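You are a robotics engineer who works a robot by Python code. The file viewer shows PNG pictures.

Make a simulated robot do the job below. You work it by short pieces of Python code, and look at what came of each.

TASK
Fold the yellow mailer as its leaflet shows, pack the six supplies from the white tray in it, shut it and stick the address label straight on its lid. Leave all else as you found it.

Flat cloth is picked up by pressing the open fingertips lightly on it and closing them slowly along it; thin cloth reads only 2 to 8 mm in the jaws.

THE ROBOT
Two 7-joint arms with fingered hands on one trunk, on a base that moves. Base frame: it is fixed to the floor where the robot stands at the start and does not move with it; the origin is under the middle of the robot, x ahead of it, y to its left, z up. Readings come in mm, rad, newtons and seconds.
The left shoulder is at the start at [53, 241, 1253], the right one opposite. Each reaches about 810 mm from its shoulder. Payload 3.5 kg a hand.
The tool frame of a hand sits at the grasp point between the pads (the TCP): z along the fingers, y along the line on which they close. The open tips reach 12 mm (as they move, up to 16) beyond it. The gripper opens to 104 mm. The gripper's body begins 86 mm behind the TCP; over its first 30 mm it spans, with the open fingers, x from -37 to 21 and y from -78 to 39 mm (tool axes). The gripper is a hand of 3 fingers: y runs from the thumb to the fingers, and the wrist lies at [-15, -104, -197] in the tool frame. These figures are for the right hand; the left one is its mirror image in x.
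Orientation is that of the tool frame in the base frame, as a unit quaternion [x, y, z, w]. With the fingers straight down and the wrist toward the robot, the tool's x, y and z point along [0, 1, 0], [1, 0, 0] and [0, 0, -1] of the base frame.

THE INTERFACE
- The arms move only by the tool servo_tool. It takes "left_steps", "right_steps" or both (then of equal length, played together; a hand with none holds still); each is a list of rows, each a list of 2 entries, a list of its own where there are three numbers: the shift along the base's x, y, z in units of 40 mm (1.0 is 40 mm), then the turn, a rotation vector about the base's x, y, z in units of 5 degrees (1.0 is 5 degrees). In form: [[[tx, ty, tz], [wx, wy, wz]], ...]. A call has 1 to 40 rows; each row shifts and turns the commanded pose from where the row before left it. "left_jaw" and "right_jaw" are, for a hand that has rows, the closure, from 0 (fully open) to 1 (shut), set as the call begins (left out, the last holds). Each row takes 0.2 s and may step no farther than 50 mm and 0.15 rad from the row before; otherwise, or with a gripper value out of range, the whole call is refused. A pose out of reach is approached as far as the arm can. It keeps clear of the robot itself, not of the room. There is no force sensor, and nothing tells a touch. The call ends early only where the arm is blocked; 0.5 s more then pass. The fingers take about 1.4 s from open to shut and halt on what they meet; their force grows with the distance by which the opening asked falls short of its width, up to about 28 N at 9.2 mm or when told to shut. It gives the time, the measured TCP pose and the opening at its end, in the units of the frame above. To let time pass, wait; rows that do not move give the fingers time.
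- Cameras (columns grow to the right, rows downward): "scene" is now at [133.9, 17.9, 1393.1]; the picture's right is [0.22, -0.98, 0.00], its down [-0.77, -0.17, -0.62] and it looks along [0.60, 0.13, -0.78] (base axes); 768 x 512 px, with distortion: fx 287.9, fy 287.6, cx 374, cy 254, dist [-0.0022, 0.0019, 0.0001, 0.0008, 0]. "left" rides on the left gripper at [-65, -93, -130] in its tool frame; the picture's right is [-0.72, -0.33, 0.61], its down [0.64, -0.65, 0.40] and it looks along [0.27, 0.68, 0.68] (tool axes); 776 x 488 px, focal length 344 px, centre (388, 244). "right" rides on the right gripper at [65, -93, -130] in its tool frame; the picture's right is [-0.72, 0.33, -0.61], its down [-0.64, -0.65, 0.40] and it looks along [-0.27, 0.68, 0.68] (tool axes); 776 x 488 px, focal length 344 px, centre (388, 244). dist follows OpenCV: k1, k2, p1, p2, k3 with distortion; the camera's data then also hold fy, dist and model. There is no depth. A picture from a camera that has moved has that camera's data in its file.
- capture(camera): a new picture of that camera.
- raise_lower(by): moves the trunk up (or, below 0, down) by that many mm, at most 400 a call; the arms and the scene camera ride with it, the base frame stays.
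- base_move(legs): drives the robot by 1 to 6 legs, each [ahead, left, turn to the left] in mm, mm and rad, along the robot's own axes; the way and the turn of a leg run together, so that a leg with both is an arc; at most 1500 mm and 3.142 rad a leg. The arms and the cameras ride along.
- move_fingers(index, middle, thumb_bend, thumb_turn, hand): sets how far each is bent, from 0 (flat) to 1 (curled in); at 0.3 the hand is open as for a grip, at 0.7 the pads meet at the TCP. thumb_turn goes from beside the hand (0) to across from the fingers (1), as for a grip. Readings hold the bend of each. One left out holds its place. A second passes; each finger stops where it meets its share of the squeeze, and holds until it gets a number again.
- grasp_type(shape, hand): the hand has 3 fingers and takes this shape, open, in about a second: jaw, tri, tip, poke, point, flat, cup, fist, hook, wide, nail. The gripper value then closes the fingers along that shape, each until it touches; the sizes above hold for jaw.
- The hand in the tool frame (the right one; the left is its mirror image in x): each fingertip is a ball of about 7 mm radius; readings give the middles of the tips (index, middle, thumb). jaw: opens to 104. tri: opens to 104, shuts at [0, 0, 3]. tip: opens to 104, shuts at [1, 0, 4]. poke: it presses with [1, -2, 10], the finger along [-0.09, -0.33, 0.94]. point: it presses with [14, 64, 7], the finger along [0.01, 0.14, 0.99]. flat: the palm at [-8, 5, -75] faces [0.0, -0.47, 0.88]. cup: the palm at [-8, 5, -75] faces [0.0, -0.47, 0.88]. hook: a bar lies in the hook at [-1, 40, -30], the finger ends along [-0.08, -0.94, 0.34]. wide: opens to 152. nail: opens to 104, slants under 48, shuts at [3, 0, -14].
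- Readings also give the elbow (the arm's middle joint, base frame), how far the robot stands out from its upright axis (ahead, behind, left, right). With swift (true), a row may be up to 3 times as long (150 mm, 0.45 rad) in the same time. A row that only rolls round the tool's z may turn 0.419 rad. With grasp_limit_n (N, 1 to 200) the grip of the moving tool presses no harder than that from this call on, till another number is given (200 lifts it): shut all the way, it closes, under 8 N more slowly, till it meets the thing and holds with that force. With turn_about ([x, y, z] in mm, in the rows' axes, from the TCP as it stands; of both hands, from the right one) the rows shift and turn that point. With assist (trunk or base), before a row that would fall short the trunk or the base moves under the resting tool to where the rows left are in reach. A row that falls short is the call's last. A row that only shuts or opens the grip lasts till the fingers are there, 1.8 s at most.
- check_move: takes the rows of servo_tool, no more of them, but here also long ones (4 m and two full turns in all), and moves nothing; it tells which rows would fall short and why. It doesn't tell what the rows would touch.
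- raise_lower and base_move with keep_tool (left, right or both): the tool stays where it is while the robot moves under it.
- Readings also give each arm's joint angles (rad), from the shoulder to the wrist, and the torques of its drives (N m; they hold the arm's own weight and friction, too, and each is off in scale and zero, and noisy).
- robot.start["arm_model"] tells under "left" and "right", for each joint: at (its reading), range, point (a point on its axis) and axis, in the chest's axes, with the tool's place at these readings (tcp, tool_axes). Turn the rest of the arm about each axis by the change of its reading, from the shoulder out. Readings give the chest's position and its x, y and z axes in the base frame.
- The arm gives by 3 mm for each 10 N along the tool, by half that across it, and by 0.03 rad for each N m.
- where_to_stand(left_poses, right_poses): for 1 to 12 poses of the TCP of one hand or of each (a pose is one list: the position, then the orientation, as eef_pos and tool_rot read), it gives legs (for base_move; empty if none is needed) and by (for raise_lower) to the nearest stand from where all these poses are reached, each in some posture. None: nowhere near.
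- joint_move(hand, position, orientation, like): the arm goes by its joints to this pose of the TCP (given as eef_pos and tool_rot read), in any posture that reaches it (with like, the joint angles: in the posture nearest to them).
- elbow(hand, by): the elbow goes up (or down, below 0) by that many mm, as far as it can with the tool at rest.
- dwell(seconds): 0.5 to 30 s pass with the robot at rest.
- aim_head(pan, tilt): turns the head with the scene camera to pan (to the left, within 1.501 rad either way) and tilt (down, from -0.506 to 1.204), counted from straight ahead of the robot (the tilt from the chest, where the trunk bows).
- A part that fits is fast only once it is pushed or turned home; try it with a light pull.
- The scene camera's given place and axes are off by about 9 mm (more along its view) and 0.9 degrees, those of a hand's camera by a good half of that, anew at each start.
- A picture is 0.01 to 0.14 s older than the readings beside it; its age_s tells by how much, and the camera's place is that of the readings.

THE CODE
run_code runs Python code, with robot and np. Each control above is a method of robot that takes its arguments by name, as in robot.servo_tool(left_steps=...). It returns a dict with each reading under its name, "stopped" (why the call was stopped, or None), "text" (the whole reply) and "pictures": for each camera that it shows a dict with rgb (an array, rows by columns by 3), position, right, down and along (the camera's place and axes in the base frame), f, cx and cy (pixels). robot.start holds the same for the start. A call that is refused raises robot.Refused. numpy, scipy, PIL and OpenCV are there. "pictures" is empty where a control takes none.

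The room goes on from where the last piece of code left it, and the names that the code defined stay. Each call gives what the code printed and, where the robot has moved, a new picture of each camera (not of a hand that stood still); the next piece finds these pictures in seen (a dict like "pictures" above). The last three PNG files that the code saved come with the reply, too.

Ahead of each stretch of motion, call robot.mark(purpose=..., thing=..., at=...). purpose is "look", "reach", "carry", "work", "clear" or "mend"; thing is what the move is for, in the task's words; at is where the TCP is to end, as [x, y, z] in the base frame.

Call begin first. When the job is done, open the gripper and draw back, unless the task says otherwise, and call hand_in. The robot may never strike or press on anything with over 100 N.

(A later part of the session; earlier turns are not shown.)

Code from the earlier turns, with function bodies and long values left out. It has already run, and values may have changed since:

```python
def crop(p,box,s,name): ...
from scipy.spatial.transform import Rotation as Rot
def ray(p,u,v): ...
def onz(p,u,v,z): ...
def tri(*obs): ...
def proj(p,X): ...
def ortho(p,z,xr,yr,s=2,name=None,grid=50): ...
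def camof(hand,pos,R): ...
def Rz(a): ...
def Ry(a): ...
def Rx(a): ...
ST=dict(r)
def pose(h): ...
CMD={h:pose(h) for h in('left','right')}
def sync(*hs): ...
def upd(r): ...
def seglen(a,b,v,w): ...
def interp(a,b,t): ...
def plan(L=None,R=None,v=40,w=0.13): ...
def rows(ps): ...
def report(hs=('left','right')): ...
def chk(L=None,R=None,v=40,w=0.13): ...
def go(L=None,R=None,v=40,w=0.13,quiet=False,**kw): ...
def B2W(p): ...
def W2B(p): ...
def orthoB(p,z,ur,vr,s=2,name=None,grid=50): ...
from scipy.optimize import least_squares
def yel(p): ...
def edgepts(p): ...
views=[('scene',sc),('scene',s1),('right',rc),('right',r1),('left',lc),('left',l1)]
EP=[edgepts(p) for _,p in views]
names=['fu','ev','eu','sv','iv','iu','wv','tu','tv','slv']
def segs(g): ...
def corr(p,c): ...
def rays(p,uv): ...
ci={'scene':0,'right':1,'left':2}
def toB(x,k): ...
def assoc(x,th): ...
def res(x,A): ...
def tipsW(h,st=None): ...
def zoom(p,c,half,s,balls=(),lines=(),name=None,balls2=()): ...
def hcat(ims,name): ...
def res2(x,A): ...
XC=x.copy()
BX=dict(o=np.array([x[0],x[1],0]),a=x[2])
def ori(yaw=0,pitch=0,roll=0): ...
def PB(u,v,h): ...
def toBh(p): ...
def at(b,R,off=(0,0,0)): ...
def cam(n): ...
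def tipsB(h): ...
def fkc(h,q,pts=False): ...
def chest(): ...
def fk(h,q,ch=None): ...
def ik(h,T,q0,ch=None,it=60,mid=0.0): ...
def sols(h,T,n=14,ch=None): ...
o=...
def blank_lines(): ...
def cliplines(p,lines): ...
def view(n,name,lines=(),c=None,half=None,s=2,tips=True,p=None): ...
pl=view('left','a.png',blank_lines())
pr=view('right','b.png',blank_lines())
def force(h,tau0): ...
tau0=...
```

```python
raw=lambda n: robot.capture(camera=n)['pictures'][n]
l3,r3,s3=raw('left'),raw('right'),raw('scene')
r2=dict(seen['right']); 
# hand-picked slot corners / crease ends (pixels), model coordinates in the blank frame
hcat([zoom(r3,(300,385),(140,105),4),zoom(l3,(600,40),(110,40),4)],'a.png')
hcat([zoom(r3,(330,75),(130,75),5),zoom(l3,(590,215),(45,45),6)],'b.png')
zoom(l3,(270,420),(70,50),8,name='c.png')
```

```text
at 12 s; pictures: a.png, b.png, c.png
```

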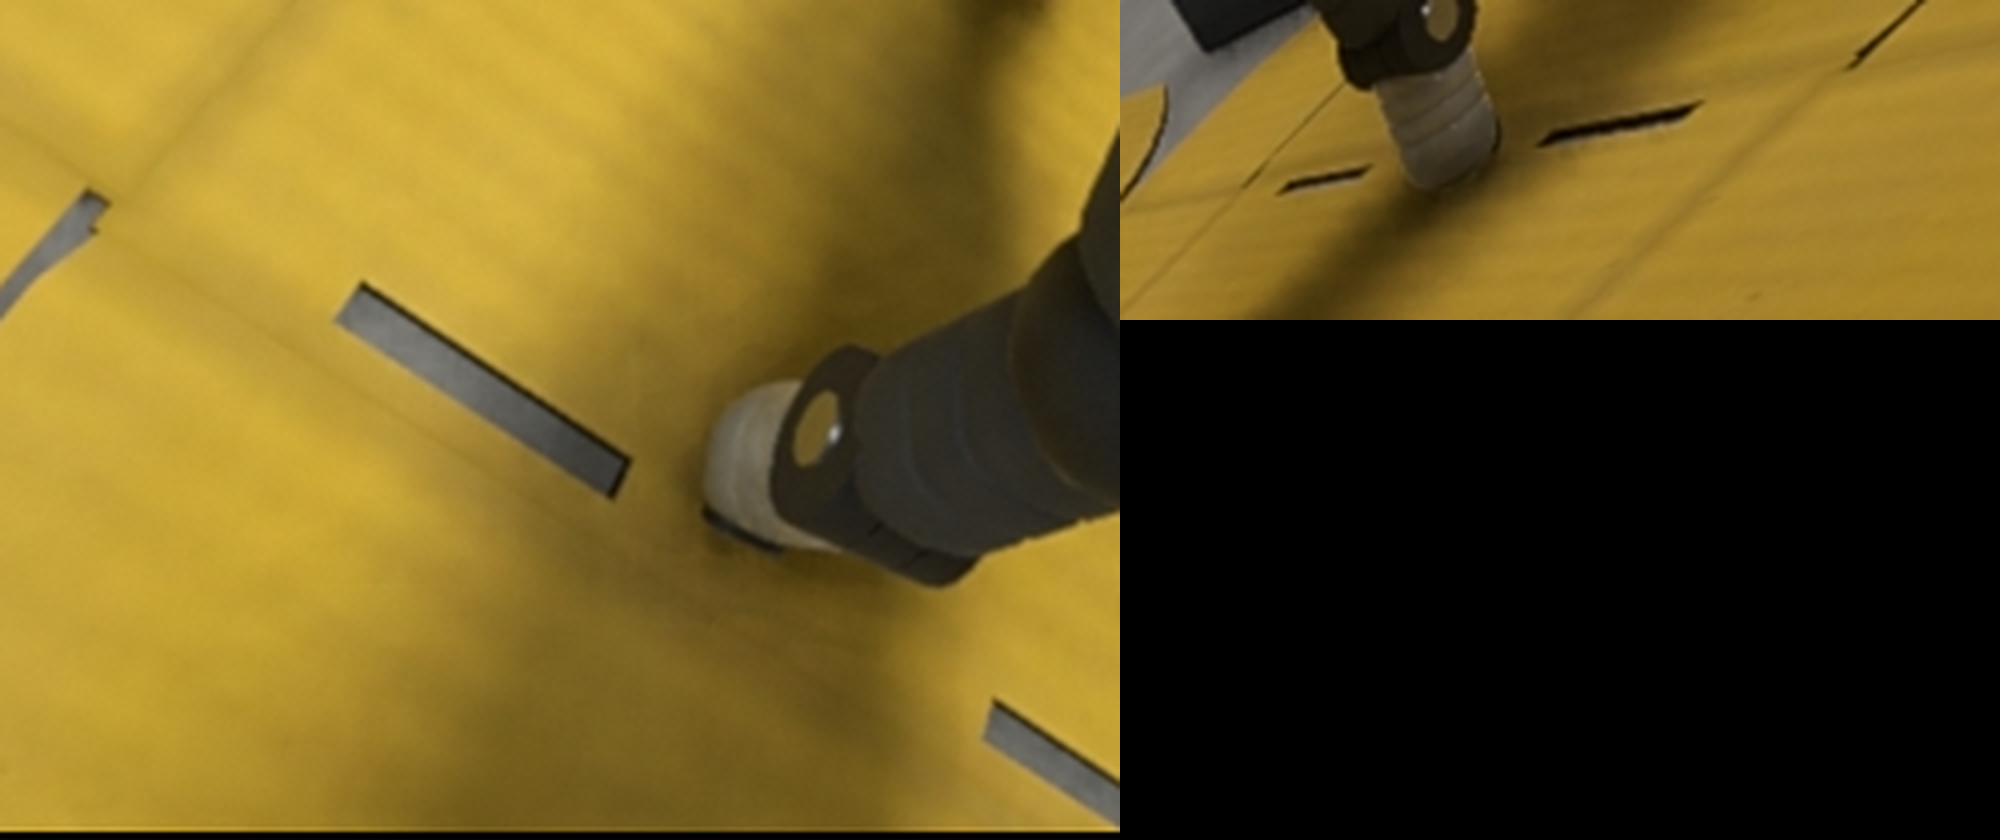

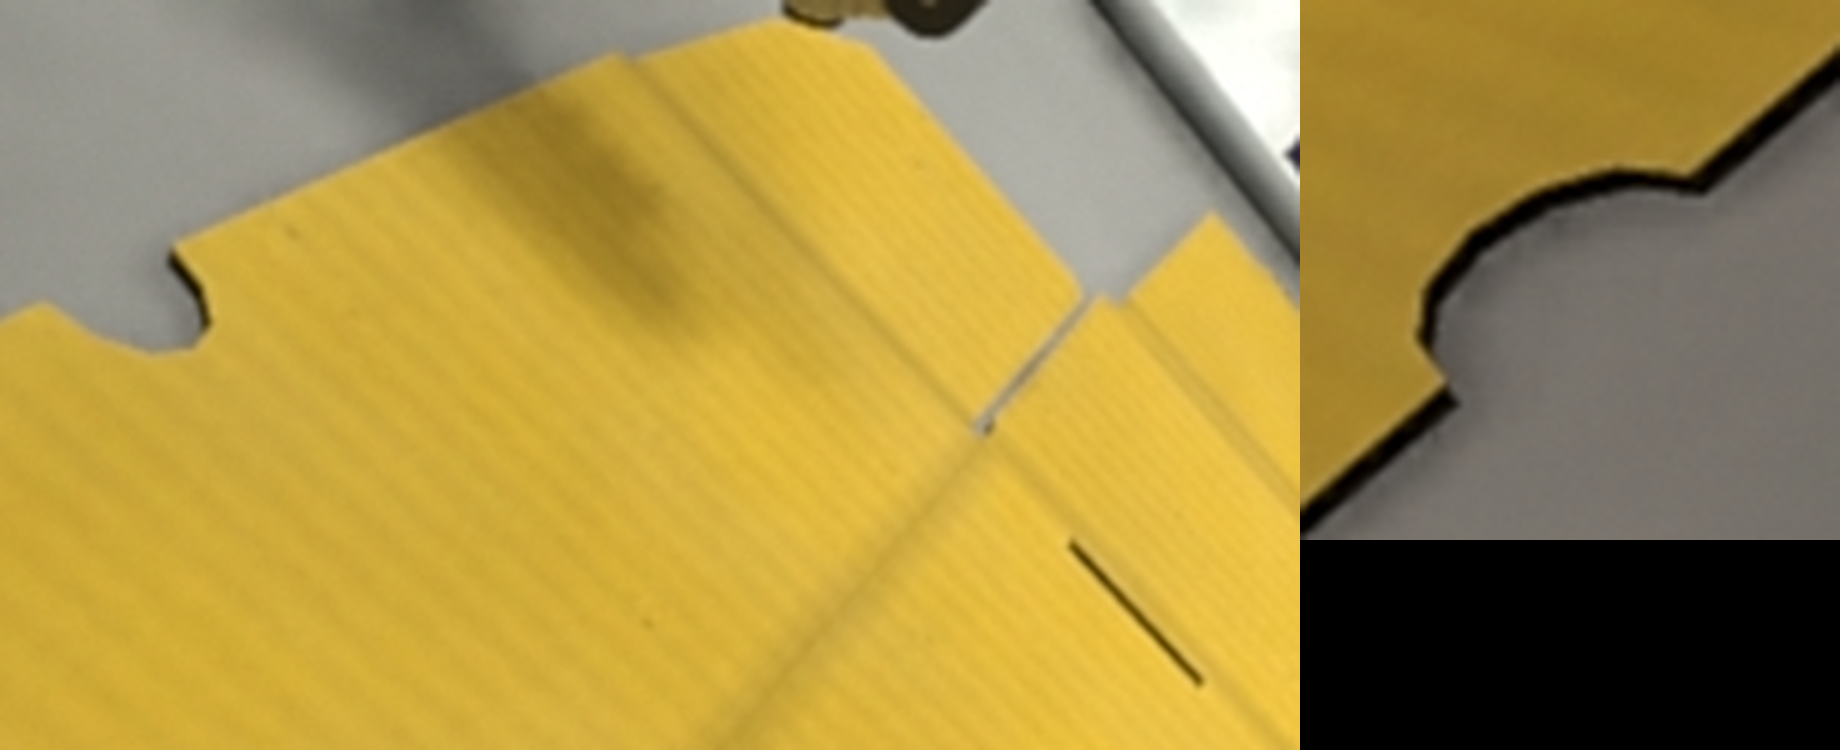

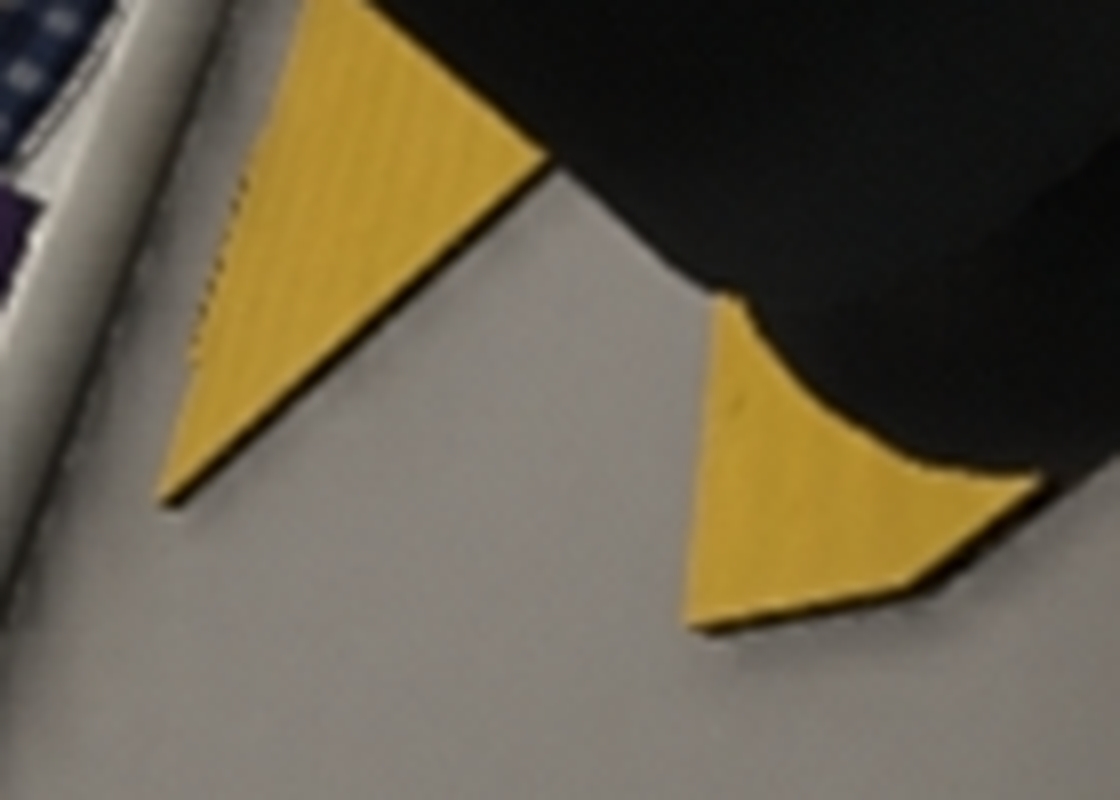

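```python
def pz(o,s,X,Y): return (o[0]+X/s-0.5,o[1]+Y/s-0.5)
MP=[]
for (X,Y),m in [((360,281),(-62,-122)),((333,319),(-62,-126.3)),((633,460),(-27.5,-122)),((613,498),(-27.5,-126.3)),((995,698),(27.5,-122)),((983,739),(27.5,-126.3))]: MP.append((6,pz((160,280),4,X,Y),m))
for (X,Y),m in [((44,301),(-168,-10.7)),((174,245),(-168,10.7)),((618,51),(-168,128)),((868,45),(-149,208)),((1213,211),(-79,302)),((1071,541),(-62,124.5)),((1202,684),(-27.5,124.5))]: MP.append((6,pz((200,0),5,X,Y),m))
for (X,Y),m in [((1281,188),(62,-124)),((1368,171),(27.5,-124)),((1544,140),(-27.5,-124)),((1697,106),(-62,-124))]: MP.append((7,pz((490,0),4,X-1120,Y),m))
for (X,Y),m in [((1446,383),(-168,10.7)),((1697,176),(-168,-10.7))]: MP.append((7,pz((545,170),6,X-1300,Y),m))
for (X,Y),m in [((158,498),(-79,302)),((685,624),(-149,208)),((904,584),(-162,184))]: MP.append((7,pz((200,370),8,X,Y),m))
views0=views[:6]+[('right',r3),('left',l3),('scene',s3)]
EP=EP[:6]+[edgepts(p) for _,p in views0[6:]]
def setviews(y):
    global views
    views=[]
    for k,(n,p) in enumerate(views0):
        q=dict(p); d=y[33+6*k:39+6*k]; q['position']=p['position']+d[:3]; Rr=Rot.from_rotvec(np.radians(d[3:])).as_matrix()
        for a in('right','down','along'): q[a]=Rr@p[a]
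        views.append((n,q))
def res3(y,A):
    setviews(y); x=y[:32]; sc_=y[32]; o=[res2(x,A)]
    for k,uv,m in MP:
        n,p=views[k]; X=np.array([x[0],x[1],x[3]])+Rz(x[2])@np.array([m[0]*sc_,m[1]*sc_,0]); o.append((proj(corr(p,x[4+6*ci[n]:10+6*ci[n]]),X)-uv)/0.7)
    o.append([(x[3]-823.7)/0.5,(x[22]-168.2*sc_)/0.3,(x[23]-208.1*sc_)/0.3]); o.append(y[33:]/np.tile([1,1,.7,.08,.08,.08],len(views0)))
    return np.concatenate(o)
y=np.r_[XC,1,np.zeros(6*len(views0))]
for th in(6,4):
    setviews(y); A=assoc(y[:32],th); s=least_squares(res3,y,args=(A,),loss='soft_l1'); y=s.x
x=y[:32]; print(x[:4],x[4:22].reshape(3,6),dict(zip(names,x[22:].round(1).tolist())),y[32],y[33:].reshape(-1,6),sep='\n'); print(s.fun[-57-44-12:-57])
```

```text
[588.77 228.72 -15.08 823.32]
[[-1.15  2.23  0.39  0.29  0.28  0.1 ]
 [-4.15 -2.61 -5.98 -0.24  0.3   0.02]
 [-4.96  2.84 10.35 -0.02  0.2  -0.07]]
{'fu': 166.7, 'ev': 206.8, 'eu': 158.0, 'sv': 211.0, 'iv': 300.6, 'iu': 79.1, 'wv': 192.4, 'tu': 407.4, 'tv': 114.9, 'slv': 123.0}
0.9916856212922603
[[-0.1   0.26  0.03  0.01 -0.    0.02]
 [-0.03 -0.12 -0.04 -0.01  0.   -0.01]
 [ 0.72  0.68  0.39  0.02  0.01  0.02]
 [ 1.07  0.11  0.23 -0.03 -0.02  0.03]
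 [-0.02 -0.04  0.03  0.   -0.02  0.01]
 [-2.58 -0.01 -0.36  0.04  0.04 -0.02]
 [-0.04 -2.28 -0.16  0.01 -0.01 -0.07]
 [-0.2   0.27  0.72 -0.08 -0.01  0.  ]
 [ 0.01 -0.1  -0.02 -0.01 -0.   -0.01]]
[ 1.1   1.63  0.5   0.13 -2.06 -0.79 -0.45  0.92 -0.01  0.51  0.01 -0.26  1.21  0.41  1.62  0.48 -0.51 -0.36 -0.04  0.08 -0.64 -0.18 -0.   -0.6  -0.67  0.7
 -2.17  1.1  -0.06  0.06  1.43  1.98 -0.04  0.53 -0.34  1.83 -0.19  1.01  1.16  0.17  0.23  0.75  0.55  0.32 -0.28  2.67  4.43  0.38  1.47  1.25  0.6   2.04
  0.86  0.35 -0.82  3.58]
at 12 s; pictures: none, as the robot has not moved
```

```python
CC={k:x[4+6*i:10+6*i].copy() for k,i in ci.items()}
BX=dict(o=np.array([x[0],x[1],0]),a=x[2]); ZT=821.7
def toolpt(h,p,u,v,xt):
    o_,d=ray(p,u,v); P,R=pose(h); o_=R.T@(o_-P); d=R.T@d; return o_+d*(xt-o_[0])/d[0]
pl=cam('left')
print(ST['left_fingertips'])
for xt in(-8,-9,-10): print('IP',toolpt('left',pl,436,393,xt))
for xt in(-1,0,1): print('tip',toolpt('left',pl,410,351,xt),'idx',toolpt('left',pl,369,252,xt))
print(toBh(pose('left')[0]),tipsB('left'))
for px in[(440,347),(480,311),(560,244)]: print(toBh(onz(pl,*px,823.4)))
zoom(pl,(410,385),70,8,tipsW('left'),name='a.png')
```

```text
[[-0.4, 27.8, -13.9], [8.9, -3.6, -46.9], [-1.1, -29.4, -14.6]]
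IP [ -8.   -48.9  -22.96]
IP [ -9.   -49.7  -25.08]
IP [-10.  -50.5 -27.2]
tip [ -1.   -27.14 -13.95] idx [ -1.    30.14 -12.19]
tip [  0.   -26.05 -11.94] idx [  0.    32.28 -10.15]
tip [  1.   -24.95  -9.93] idx [ 1.   34.42 -8.11]
[-161.63   87.23   28.3 ] [[-140.3   84.9   50.8]
 [-180.    98.    71.2]
 [-194.2   89.2   32.1]]
[-167.75   89.51    1.7 ]
[-166.83   63.71    1.7 ]
[-167.47   17.42    1.7 ]
at 12 s; pictures: a.png
```

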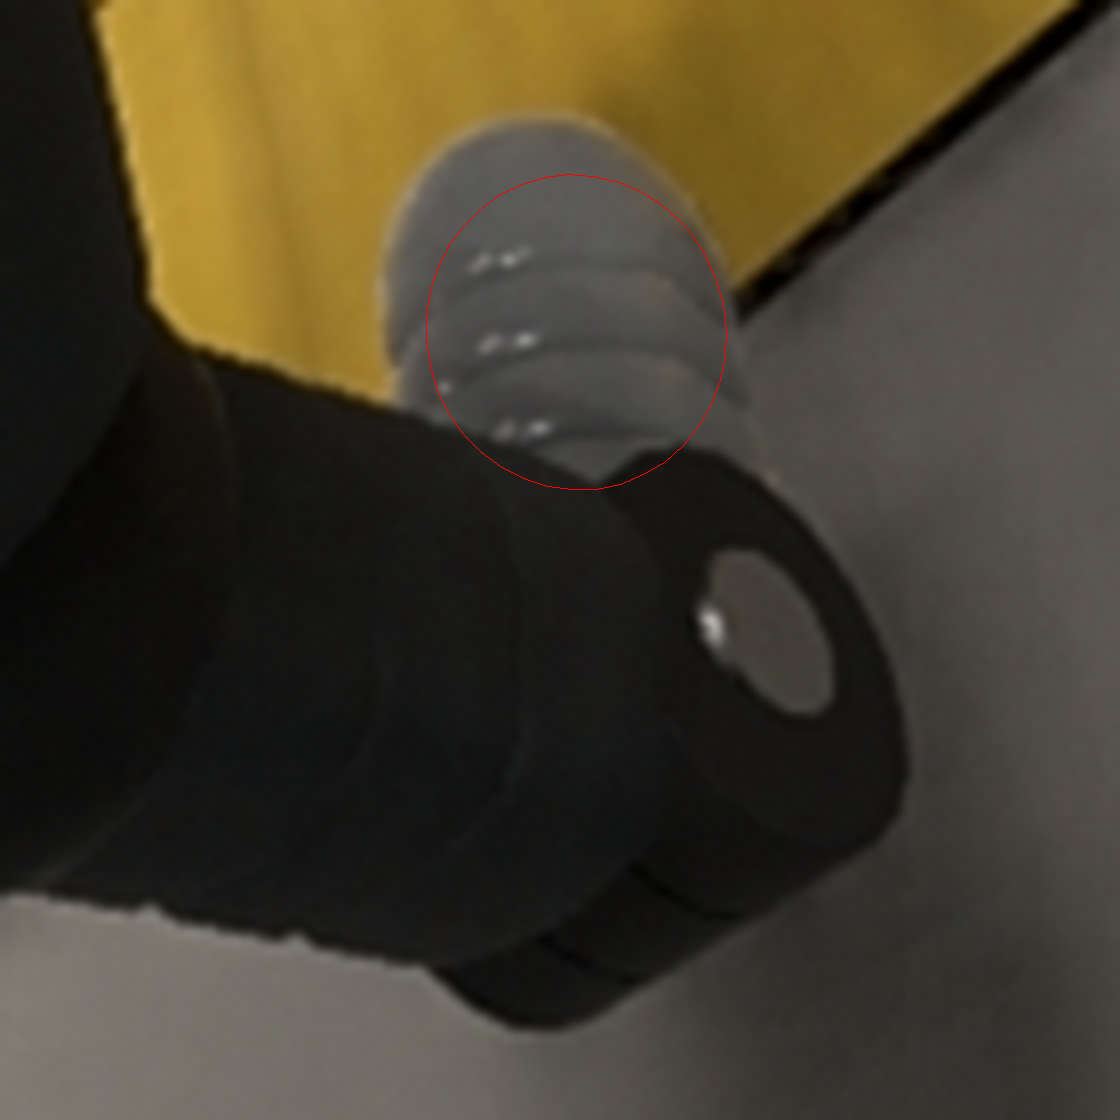

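```python
sync('left')
TH=np.array([-1,-28.5,-14.5])
Rn=ori(-3,3)
robot.mark(purpose="reach",thing="front wall's edge",at=at((-168,89,6),Rn,TH)[0])
go(L=[at((-181,89,14),Rn,TH)],R=[at((-15,-70,10),ori(90))],v=15,w=0.1)
tl0=np.array(ST['left_joint torques'])
for h_ in(9,7,5,3):
    go(L=[at((-181,89,h_),Rn,TH)],quiet=True)
    e=pose('left')[0]-CMD['left'][0]; print(h_,e.round(1),ST['left_width'],tipsB('left')[2],force('left',tl0),ST['left_bend'],ST['left_fingertips'][2])
    if tipsB('left')[2][2]>h_+1.6: break
```

```text
left [464.6 354.9 823.1] err [-0.6  1.3  0.4] rot err [ 0.  -0.2  0. ] w 42.5 q [1.183, 0.586, -2.023, 2.14, 0.108, -1.426, 1.89]
right [554.5 164.2 834.2] err [-1.6 -0.8  2.5] rot err [-0.  -0.1  0. ] w 69.1 q [0.78, 0.173, -0.648, 1.14, 1.087, -1.342, -1.127]
9 [ 0.1  2.  -0.2] 42.5 [-182.4   90.9    8.7] [-1.2  1.4  1.3] [0.63, 0.93, 0.41, 1.0] [-1.1, -29.4, -14.6]
7 [ 1.1  2.4 -0.7] 42.5 [-181.6   91.5    6.2] [0.3 0.3 0.5] [0.63, 0.93, 0.41, 1.0] [-1.1, -29.4, -14.6]
5 [0.2 0.6 1.6] 43.2 [-182.    89.5    6.5] [1.1 1.1 4.1] [0.63, 0.93, 0.41, 1.0] [-1.1, -29.4, -14.6]
3 [0.5 0.6 3.1] 43.2 [-181.7   88.5    6.3] [ 2.5 -1.6  3.3] [0.64, 0.93, 0.42, 1.0] [-2.2, -29.3, -15.0]
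at 16 s; pictures: scene, right, left
```

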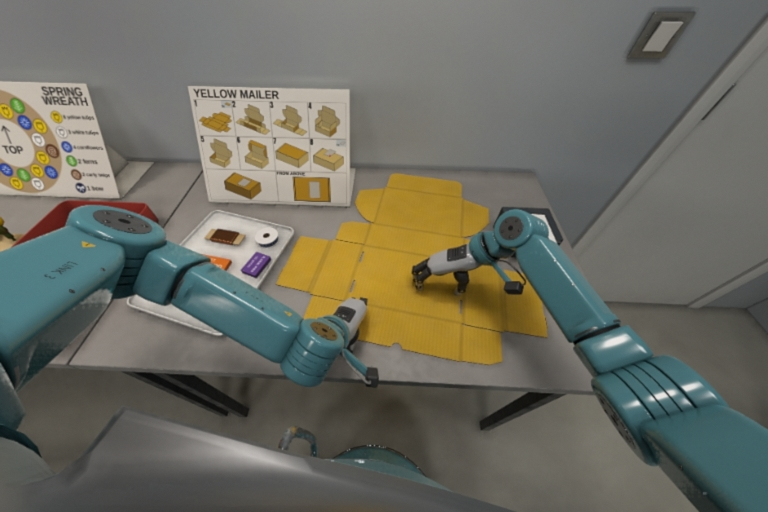

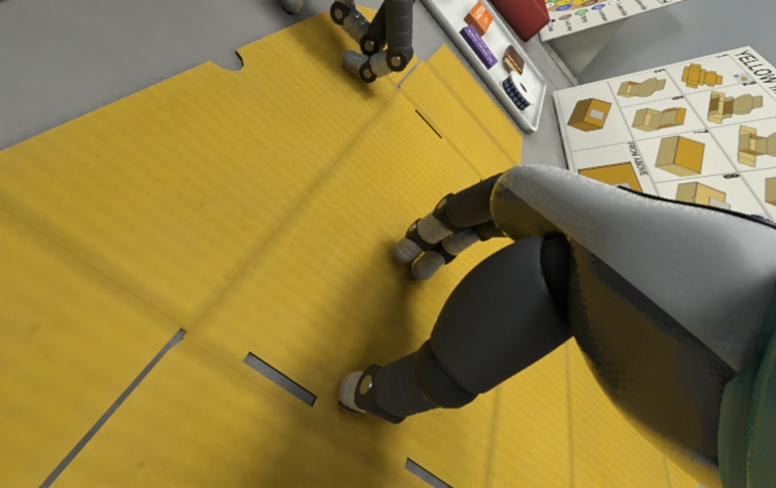

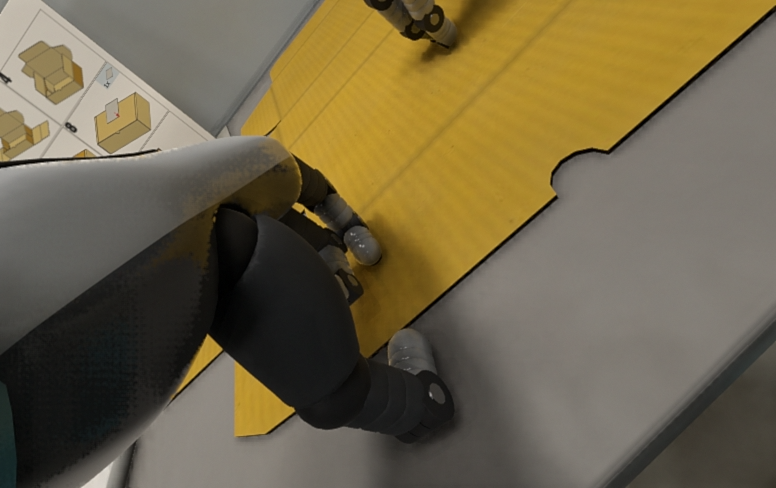

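```python
robot.mark(purpose="work",thing="front wall: fold up",at=at((-165,89,25),ori(-3,5),TH)[0])
Rn=ori(-3,5)
go(L=[at((-174,89,4.5),Rn,TH),at((-167,89,4.5),Rn,TH)],v=3.5)
print(tipsB('left'),force('left',tl0),ST['left_bend'])
pa=cam('left')
go(L=[at((-166.5,89,10),Rn,TH),at((-165,89,21),Rn,TH)],v=4)
print(tipsB('left'),force('left',tl0),ST['left_bend'])
pb=cam('left'); hcat([zoom(pa,(440,320),100,4),zoom(pb,(440,320),100,4)],'a.png')
```

```text
left [477.2 352.2 817.2] err [-2.   2.3  3. ] rot err [ 0.2  0.1 -0.2] w 41.7 q [1.183, 0.579, -2.035, 2.094, 0.077, -1.393, 1.899]
[[-113.4   88.2   11.7]
 [-146.9   99.3   42. ]
 [-169.8   89.7    8.3]] [-2.3 -1.  -0.1] [0.64, 0.93, 0.41, 1.0]
left [479.9 352.6 830.1] err [-1.2  3.3 -0.6] rot err [ 0.4 -0.2 -0.1] w 41.4 q [1.21, 0.599, -2.014, 2.136, 0.103, -1.415, 1.878]
[[-111.    89.4   24.7]
 [-144.6  100.3   54.9]
 [-166.    91.9   20.7]] [ 0.1 -1.7 -3.2] [0.64, 0.93, 0.42, 1.0]
at 18 s; pictures: scene, left, a.png
```

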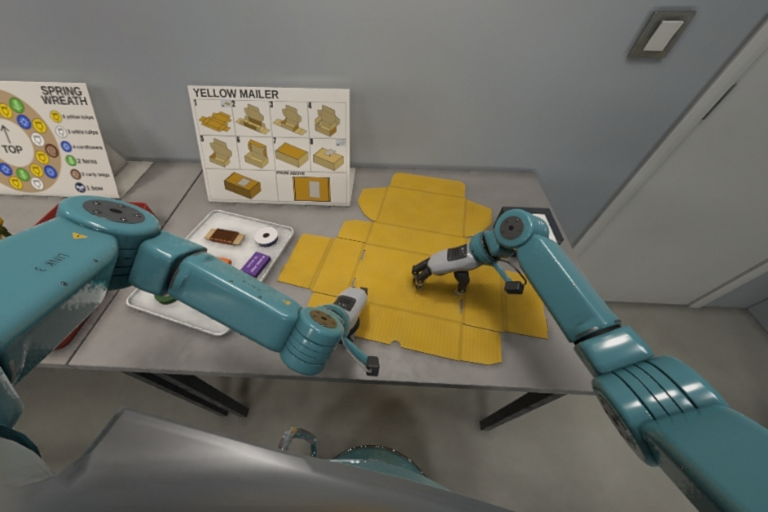

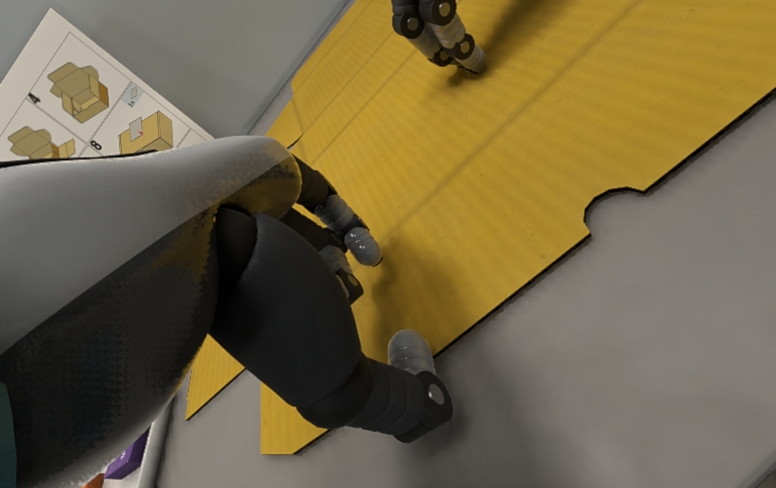

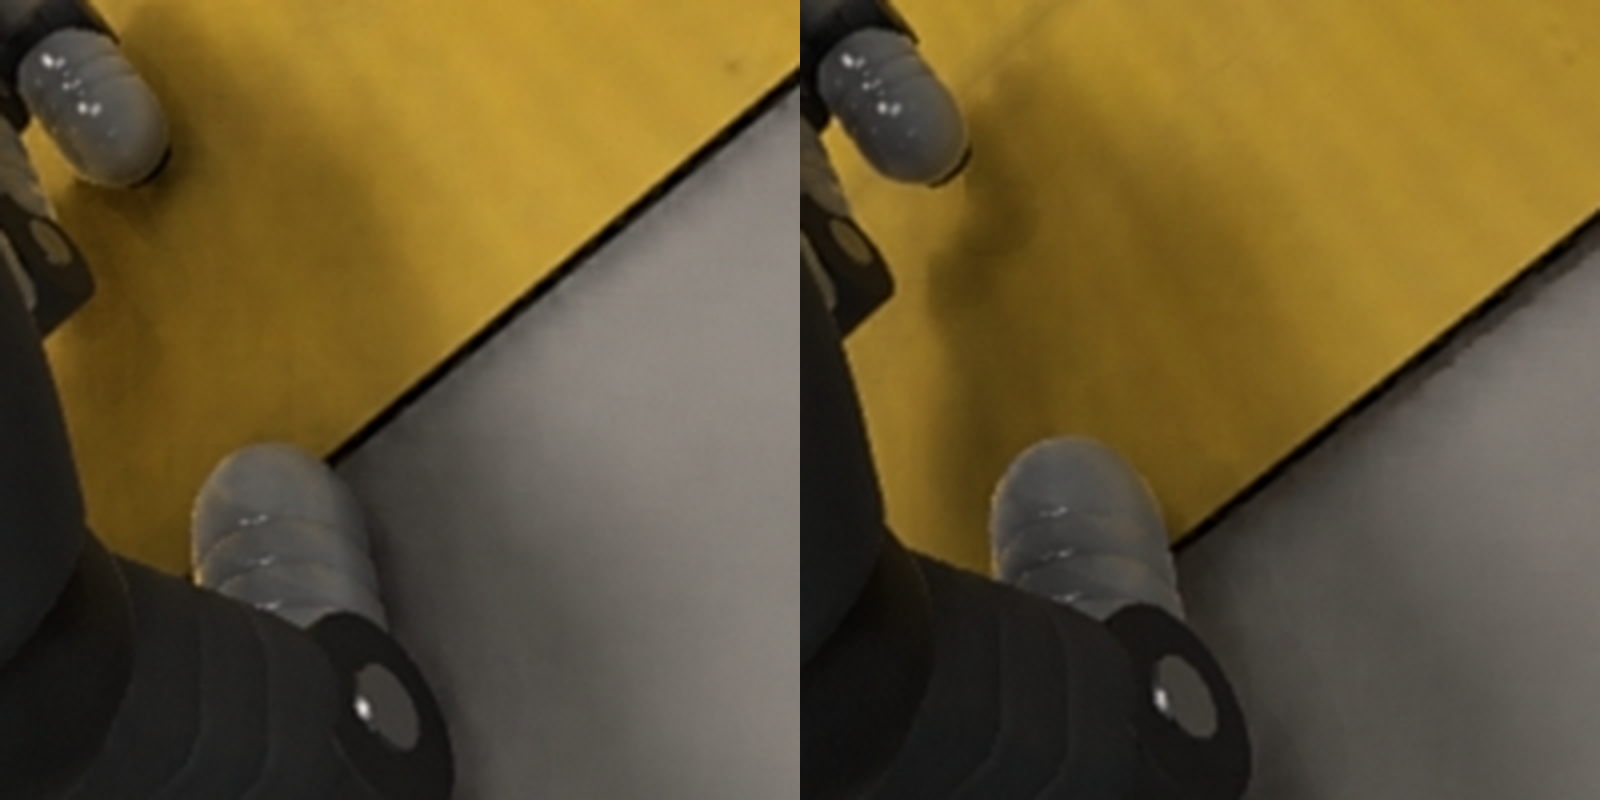

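```python
pr=view('right','a.png',blank_lines()); pl=view('left','b.png',blank_lines())
zoom(pr,(320,30),(70,32),11,tipsW('left'),name='c.png')
for px in[(425,334),(490,283),(539,240)]: print(toBh(onz(pa,*pz((340,220),4,(px[0]-340)*4,(px[1]-220)*4),823.4)))
for X,Y in[(335,460),(600,228),(790,72)]: print('pa',toBh(onz(pa,*pz((340,220),4,X,Y),823.4)))
for X,Y in[(375,545),(600,372),(790,215)]: print('pb',toBh(onz(pb,*pz((340,220),4,X,Y),823.4)))
print(force('right',tau0),ST['right_width'],tipsB('right'))
```

```text
[-162.8    82.65    1.7 ]
[-164.19   50.31    1.7 ]
[-163.68   27.28    1.7 ]
pa [-162.78   83.32    1.7 ]
pa [-162.19   48.91    1.7 ]
pa [-162.63   27.11    1.7 ]
pb [-158.84   92.11    1.7 ]
pb [-159.82   61.83    1.7 ]
pb [-159.68   37.92    1.7 ]
[1.1 0.6 5.1] 73.0 [[ -21.5  -27.6    8.1]
 [  -5.1  -29.2    9.4]
 [ -16.  -114.2    9.1]]
at 18 s; pictures: a.png, b.png, c.png
```

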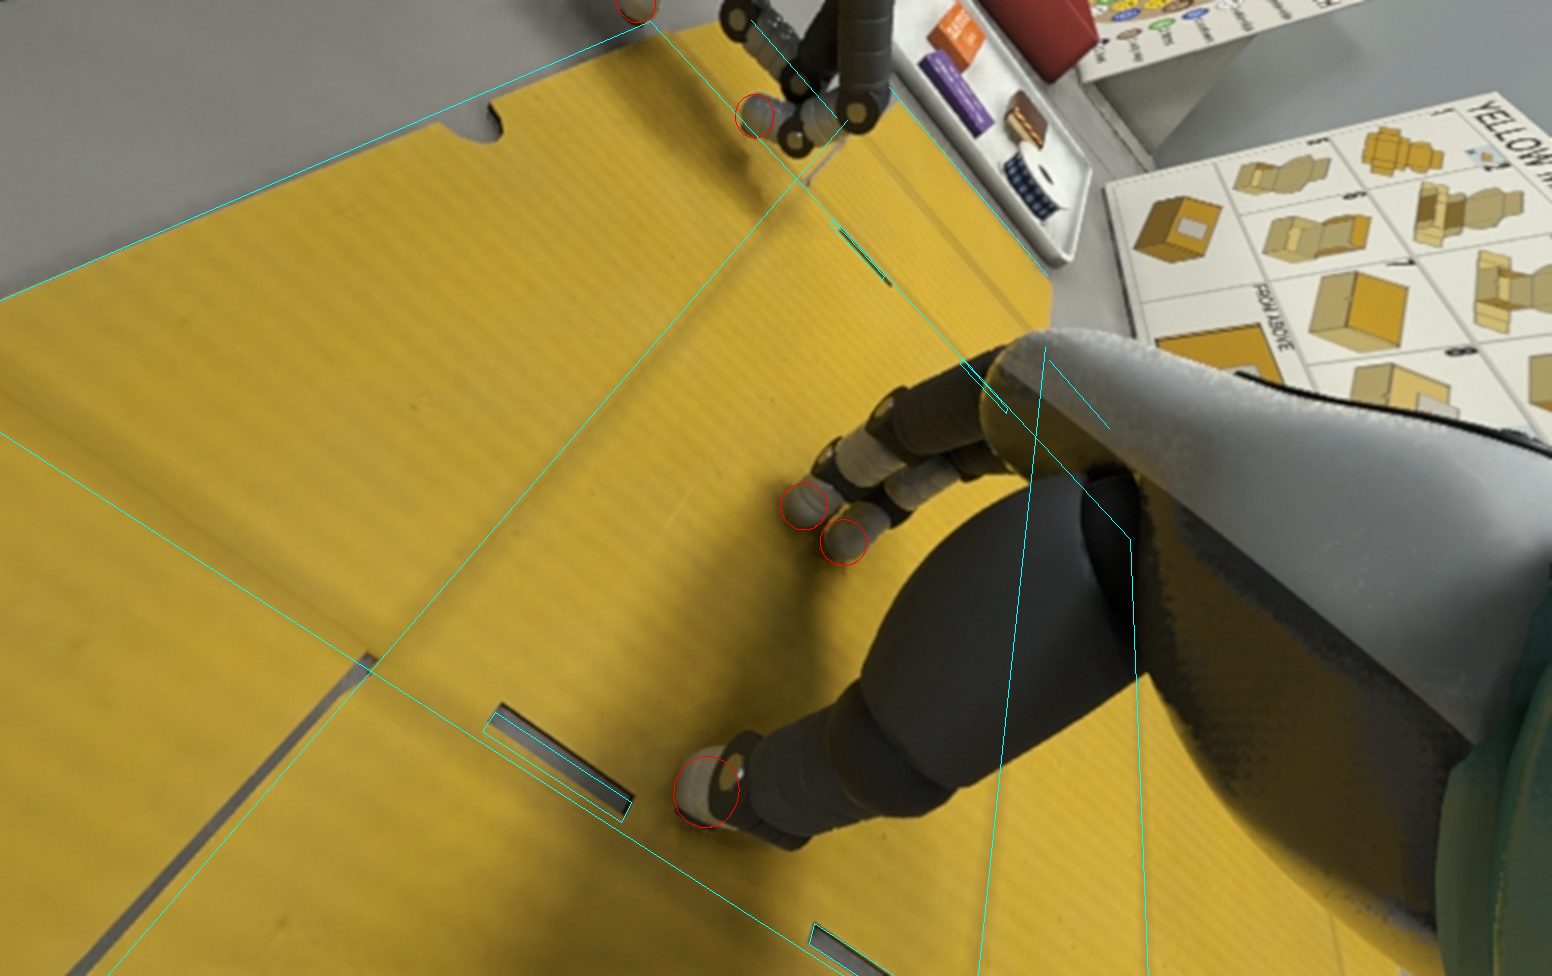

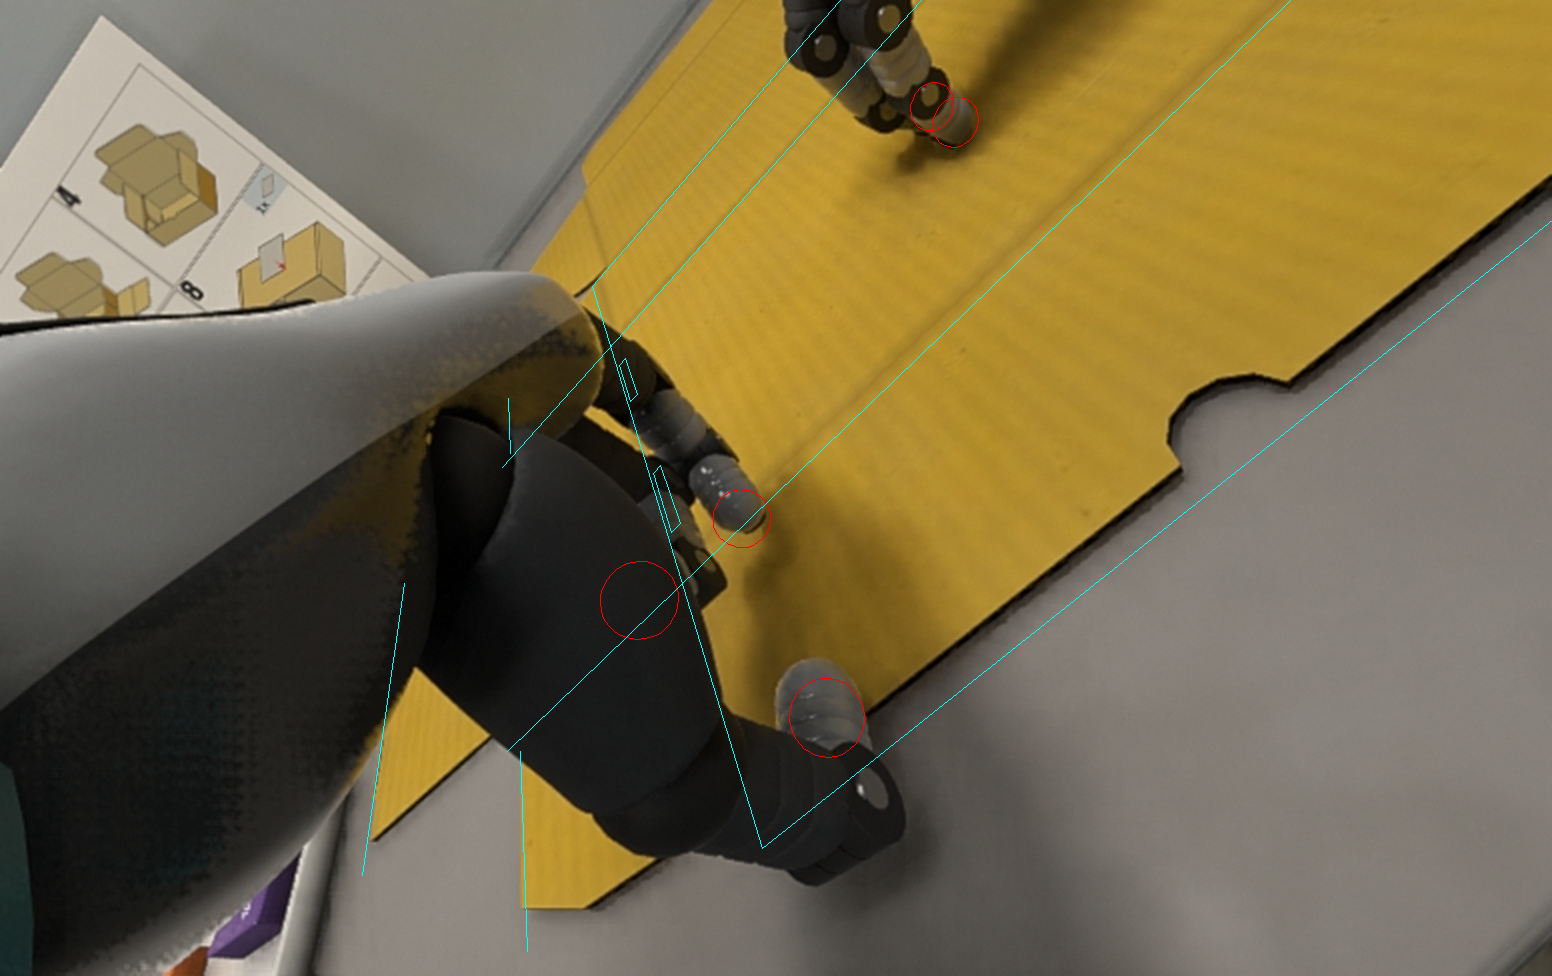

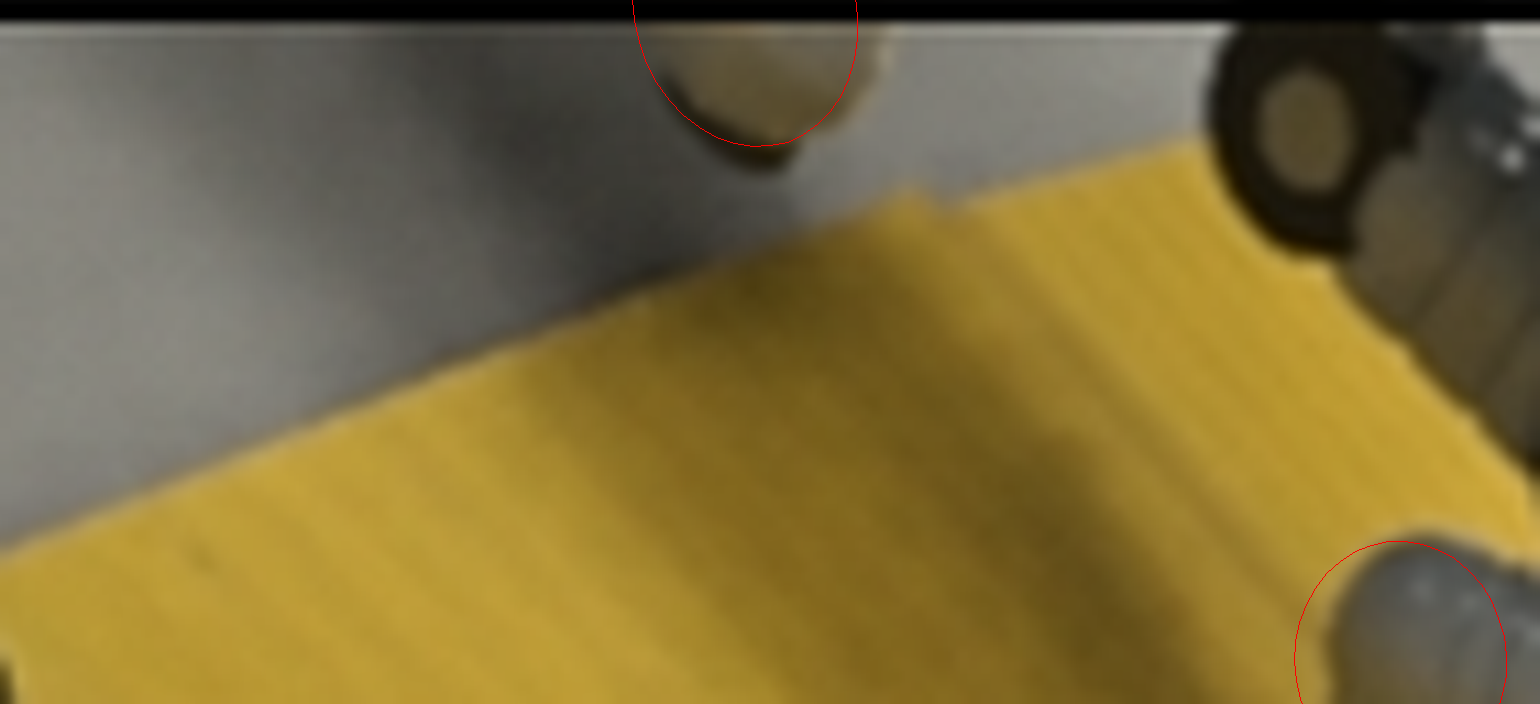

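```python
hcat([zoom(pr,(238,60),(30,25),12),zoom(pl,(615,212),(45,38),8)],'a.png')
ps=cam('scene')
zoom(ps,(400,320),(130,60),7,lines=blank_lines(),name='b.png')
```

```text
at 18 s; pictures: a.png, b.png
```

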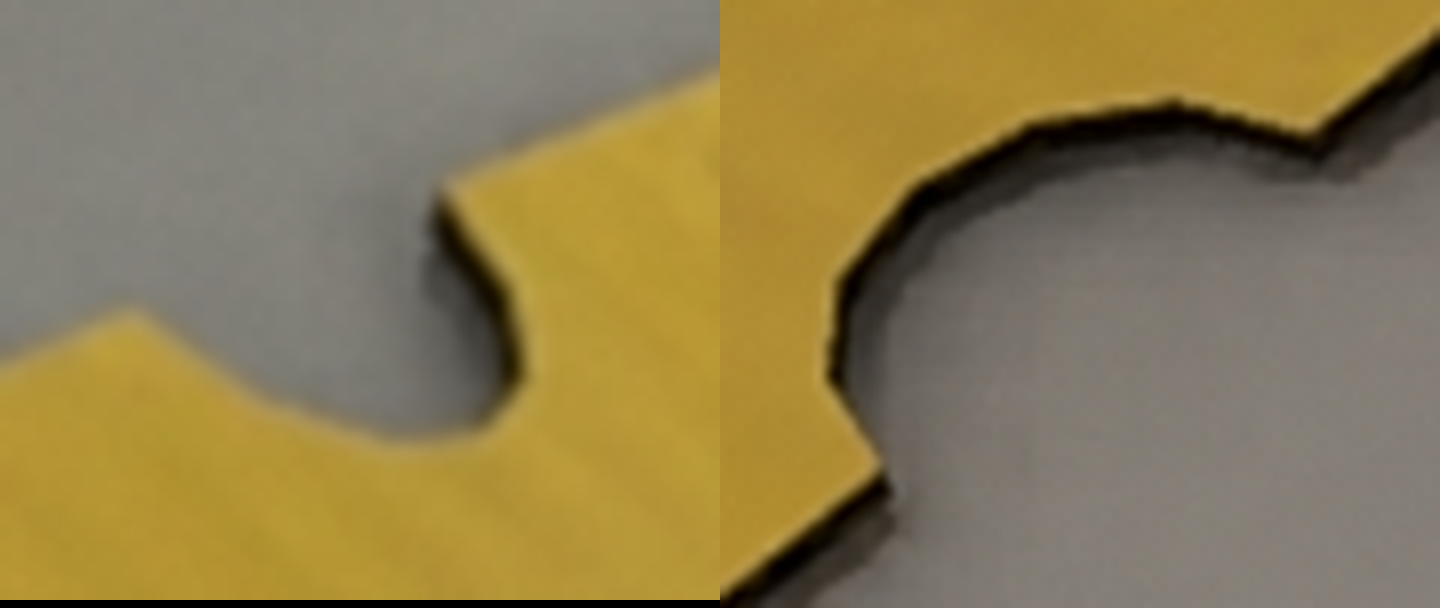

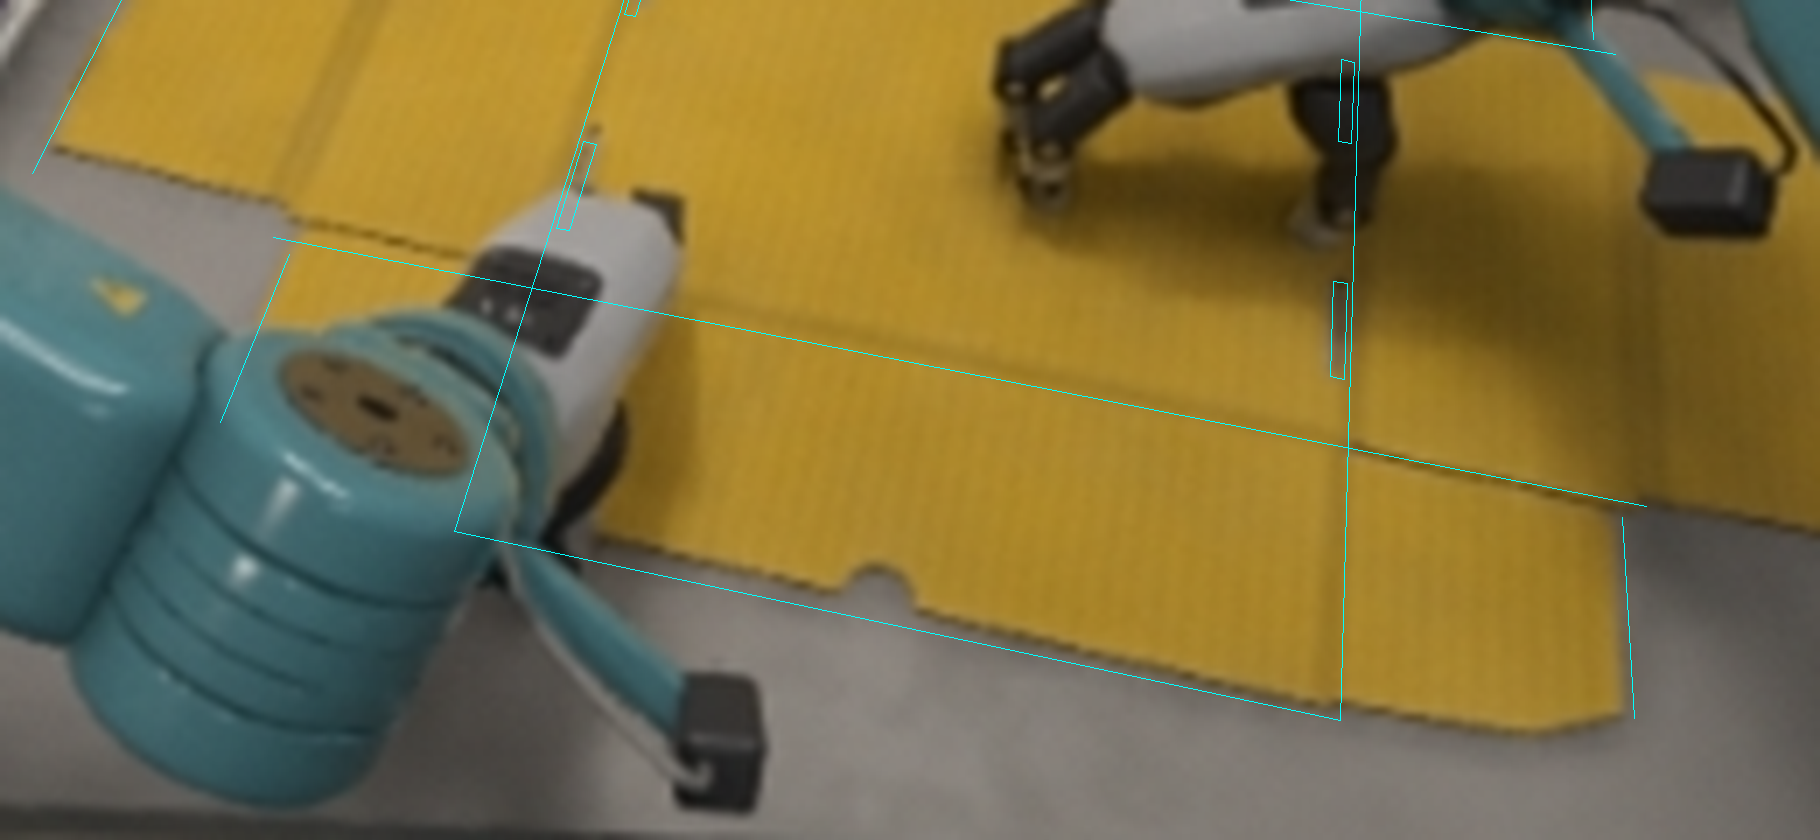

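```python
for a,b in(((130,308),(1310,130)),((445,187),(880,465))):
    X,e=tri((pr,*pz((208,35),12,*a)),(pl,*pz((570,174),8,b[0]-720,b[1]))); print(toBh(X),e)
for X,Y in[(502,703),(487,724),(634,797),(815,923),(838,229),(891,285)]: print(toBh(onz(pr,*pz((0,0),2,X,Y),823.4)))
```

```text
[-163.5    -7.31    4.8 ] [1.0, 1.0]
[-162.8    14.31    4.9 ] [0.8, 0.8]
[ -62.03 -119.97    1.7 ]
[ -62.14 -124.72    1.7 ]
[ -27.63 -120.92    1.7 ]
[  27.34 -121.92    1.7 ]
[-57.71 124.19   1.7 ]
[-22.98 124.88   1.7 ]
at 18 s; pictures: none, as the robot has not moved
```

```python
BX=dict(o=B2W([2.8,1.0,0]),a=BX['a']-1.3)
WH=82.4; FU=84.3
def fw(phi,rho,n,v):
    c,s_=np.cos(np.radians(phi)),np.sin(np.radians(phi)); return (-FU-rho*c-n*s_,v,1.0+rho*s_-n*c)
for X,Y in[(375,545),(600,372),(790,215)]: print('edge',toBh(onz(pb,*pz((340,220),4,X,Y),826.5)))
V=-35; Y0=-18
pathA=[at((-180,20,22),ori(-12,5),TH),at((-180,V,12),ori(Y0,5),TH),at((-176,V,6),ori(Y0,5),TH),at((-171,V,6),ori(Y0,5),TH)]
pathB=[at(fw(*a,V),ori(Y0,p_),TH) for a,p_ in[((8,86,-2),12),((16,85.5,0),20),((26,84,3),25),((36,81.5,5.5),25),((46,76,7.5),25),((55,68,8),25)]]
print([np.round(fw(*a,V),1) for a in[(8,86,-2),(16,85.5,0),(26,84,3),(36,81.5,5.5),(46,76,7.5),(55,68,8)]])
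o=chk(L=pathA+pathB)
```

```text
edge [-165.55   86.07    4.8 ]
edge [-165.84   56.54    4.8 ]
edge [-165.17   33.24    4.8 ]
[array([-169.2,  -35. ,   14.9]), array([-166.5,  -35. ,   24.6]), array([-161.1,  -35. ,   35.1]), array([-153.5,  -35. ,   44.5]), array([-142.5,  -35. ,   50.5]), array([-129.9,  -35. ,   52.1])]
every row is in reach
left fingertips at the last pose, as now bent (base frame): [[499.0, 205.0, 898.0], [469.0, 237.0, 914.0], [457.0, 234.0, 875.0]]
at 18 s; pictures: scene
```

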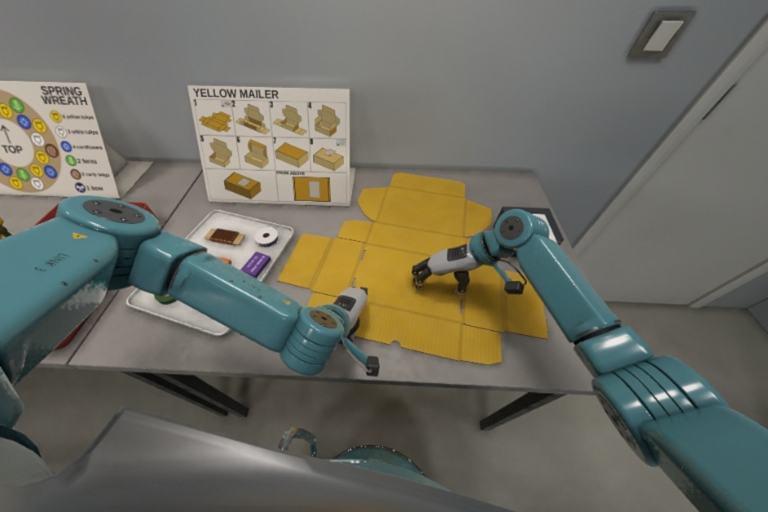

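```python
robot.mark(purpose="reach",thing="front wall's edge",at=at((-177,V,7),ori(Y0,7),TH)[0])
Rhold=(CMD['right'][0]-[0,0,1.5],CMD['right'][1])
go(L=[at((-180,20,22),ori(-12,7),TH),at((-181,V,13),ori(Y0,7),TH),at((-178,V,7),ori(Y0,7),TH)],R=[Rhold],v=[35,30,8])
print(tipsB('left'),tipsB('right'),force('right',tau0))
tl0=np.array(ST['left_joint torques'])
pl=view('left','a.png',blank_lines()); pr=view('right','b.png',c=(-170,V,5),half=(110,70),s=6)
```

```text
left [436.4 231.7 817.5] err [-0.1  2.3 -0.3] rot err [ 0.2 -0.1 -0.3] w 41.4 q [1.178, 0.26, -2.016, 1.923, 0.103, -1.332, 1.763]
right [554.8 164.3 834. ] err [-1.3 -0.7  3.8] rot err [ 0.1 -0.4  0. ] w 72.9 q [0.78, 0.175, -0.646, 1.147, 1.087, -1.342, -1.126]
[[-125.4  -49.8   13. ]
 [-155.9  -30.    41.9]
 [-177.6  -32.9    7.2]] [[ -23.7  -28.9    8.1]
 [  -7.3  -30.     9.4]
 [ -16.  -116.1    9.2]] [0.9 0.2 7.4]
at 20 s; pictures: scene, left, a.png, b.png
```

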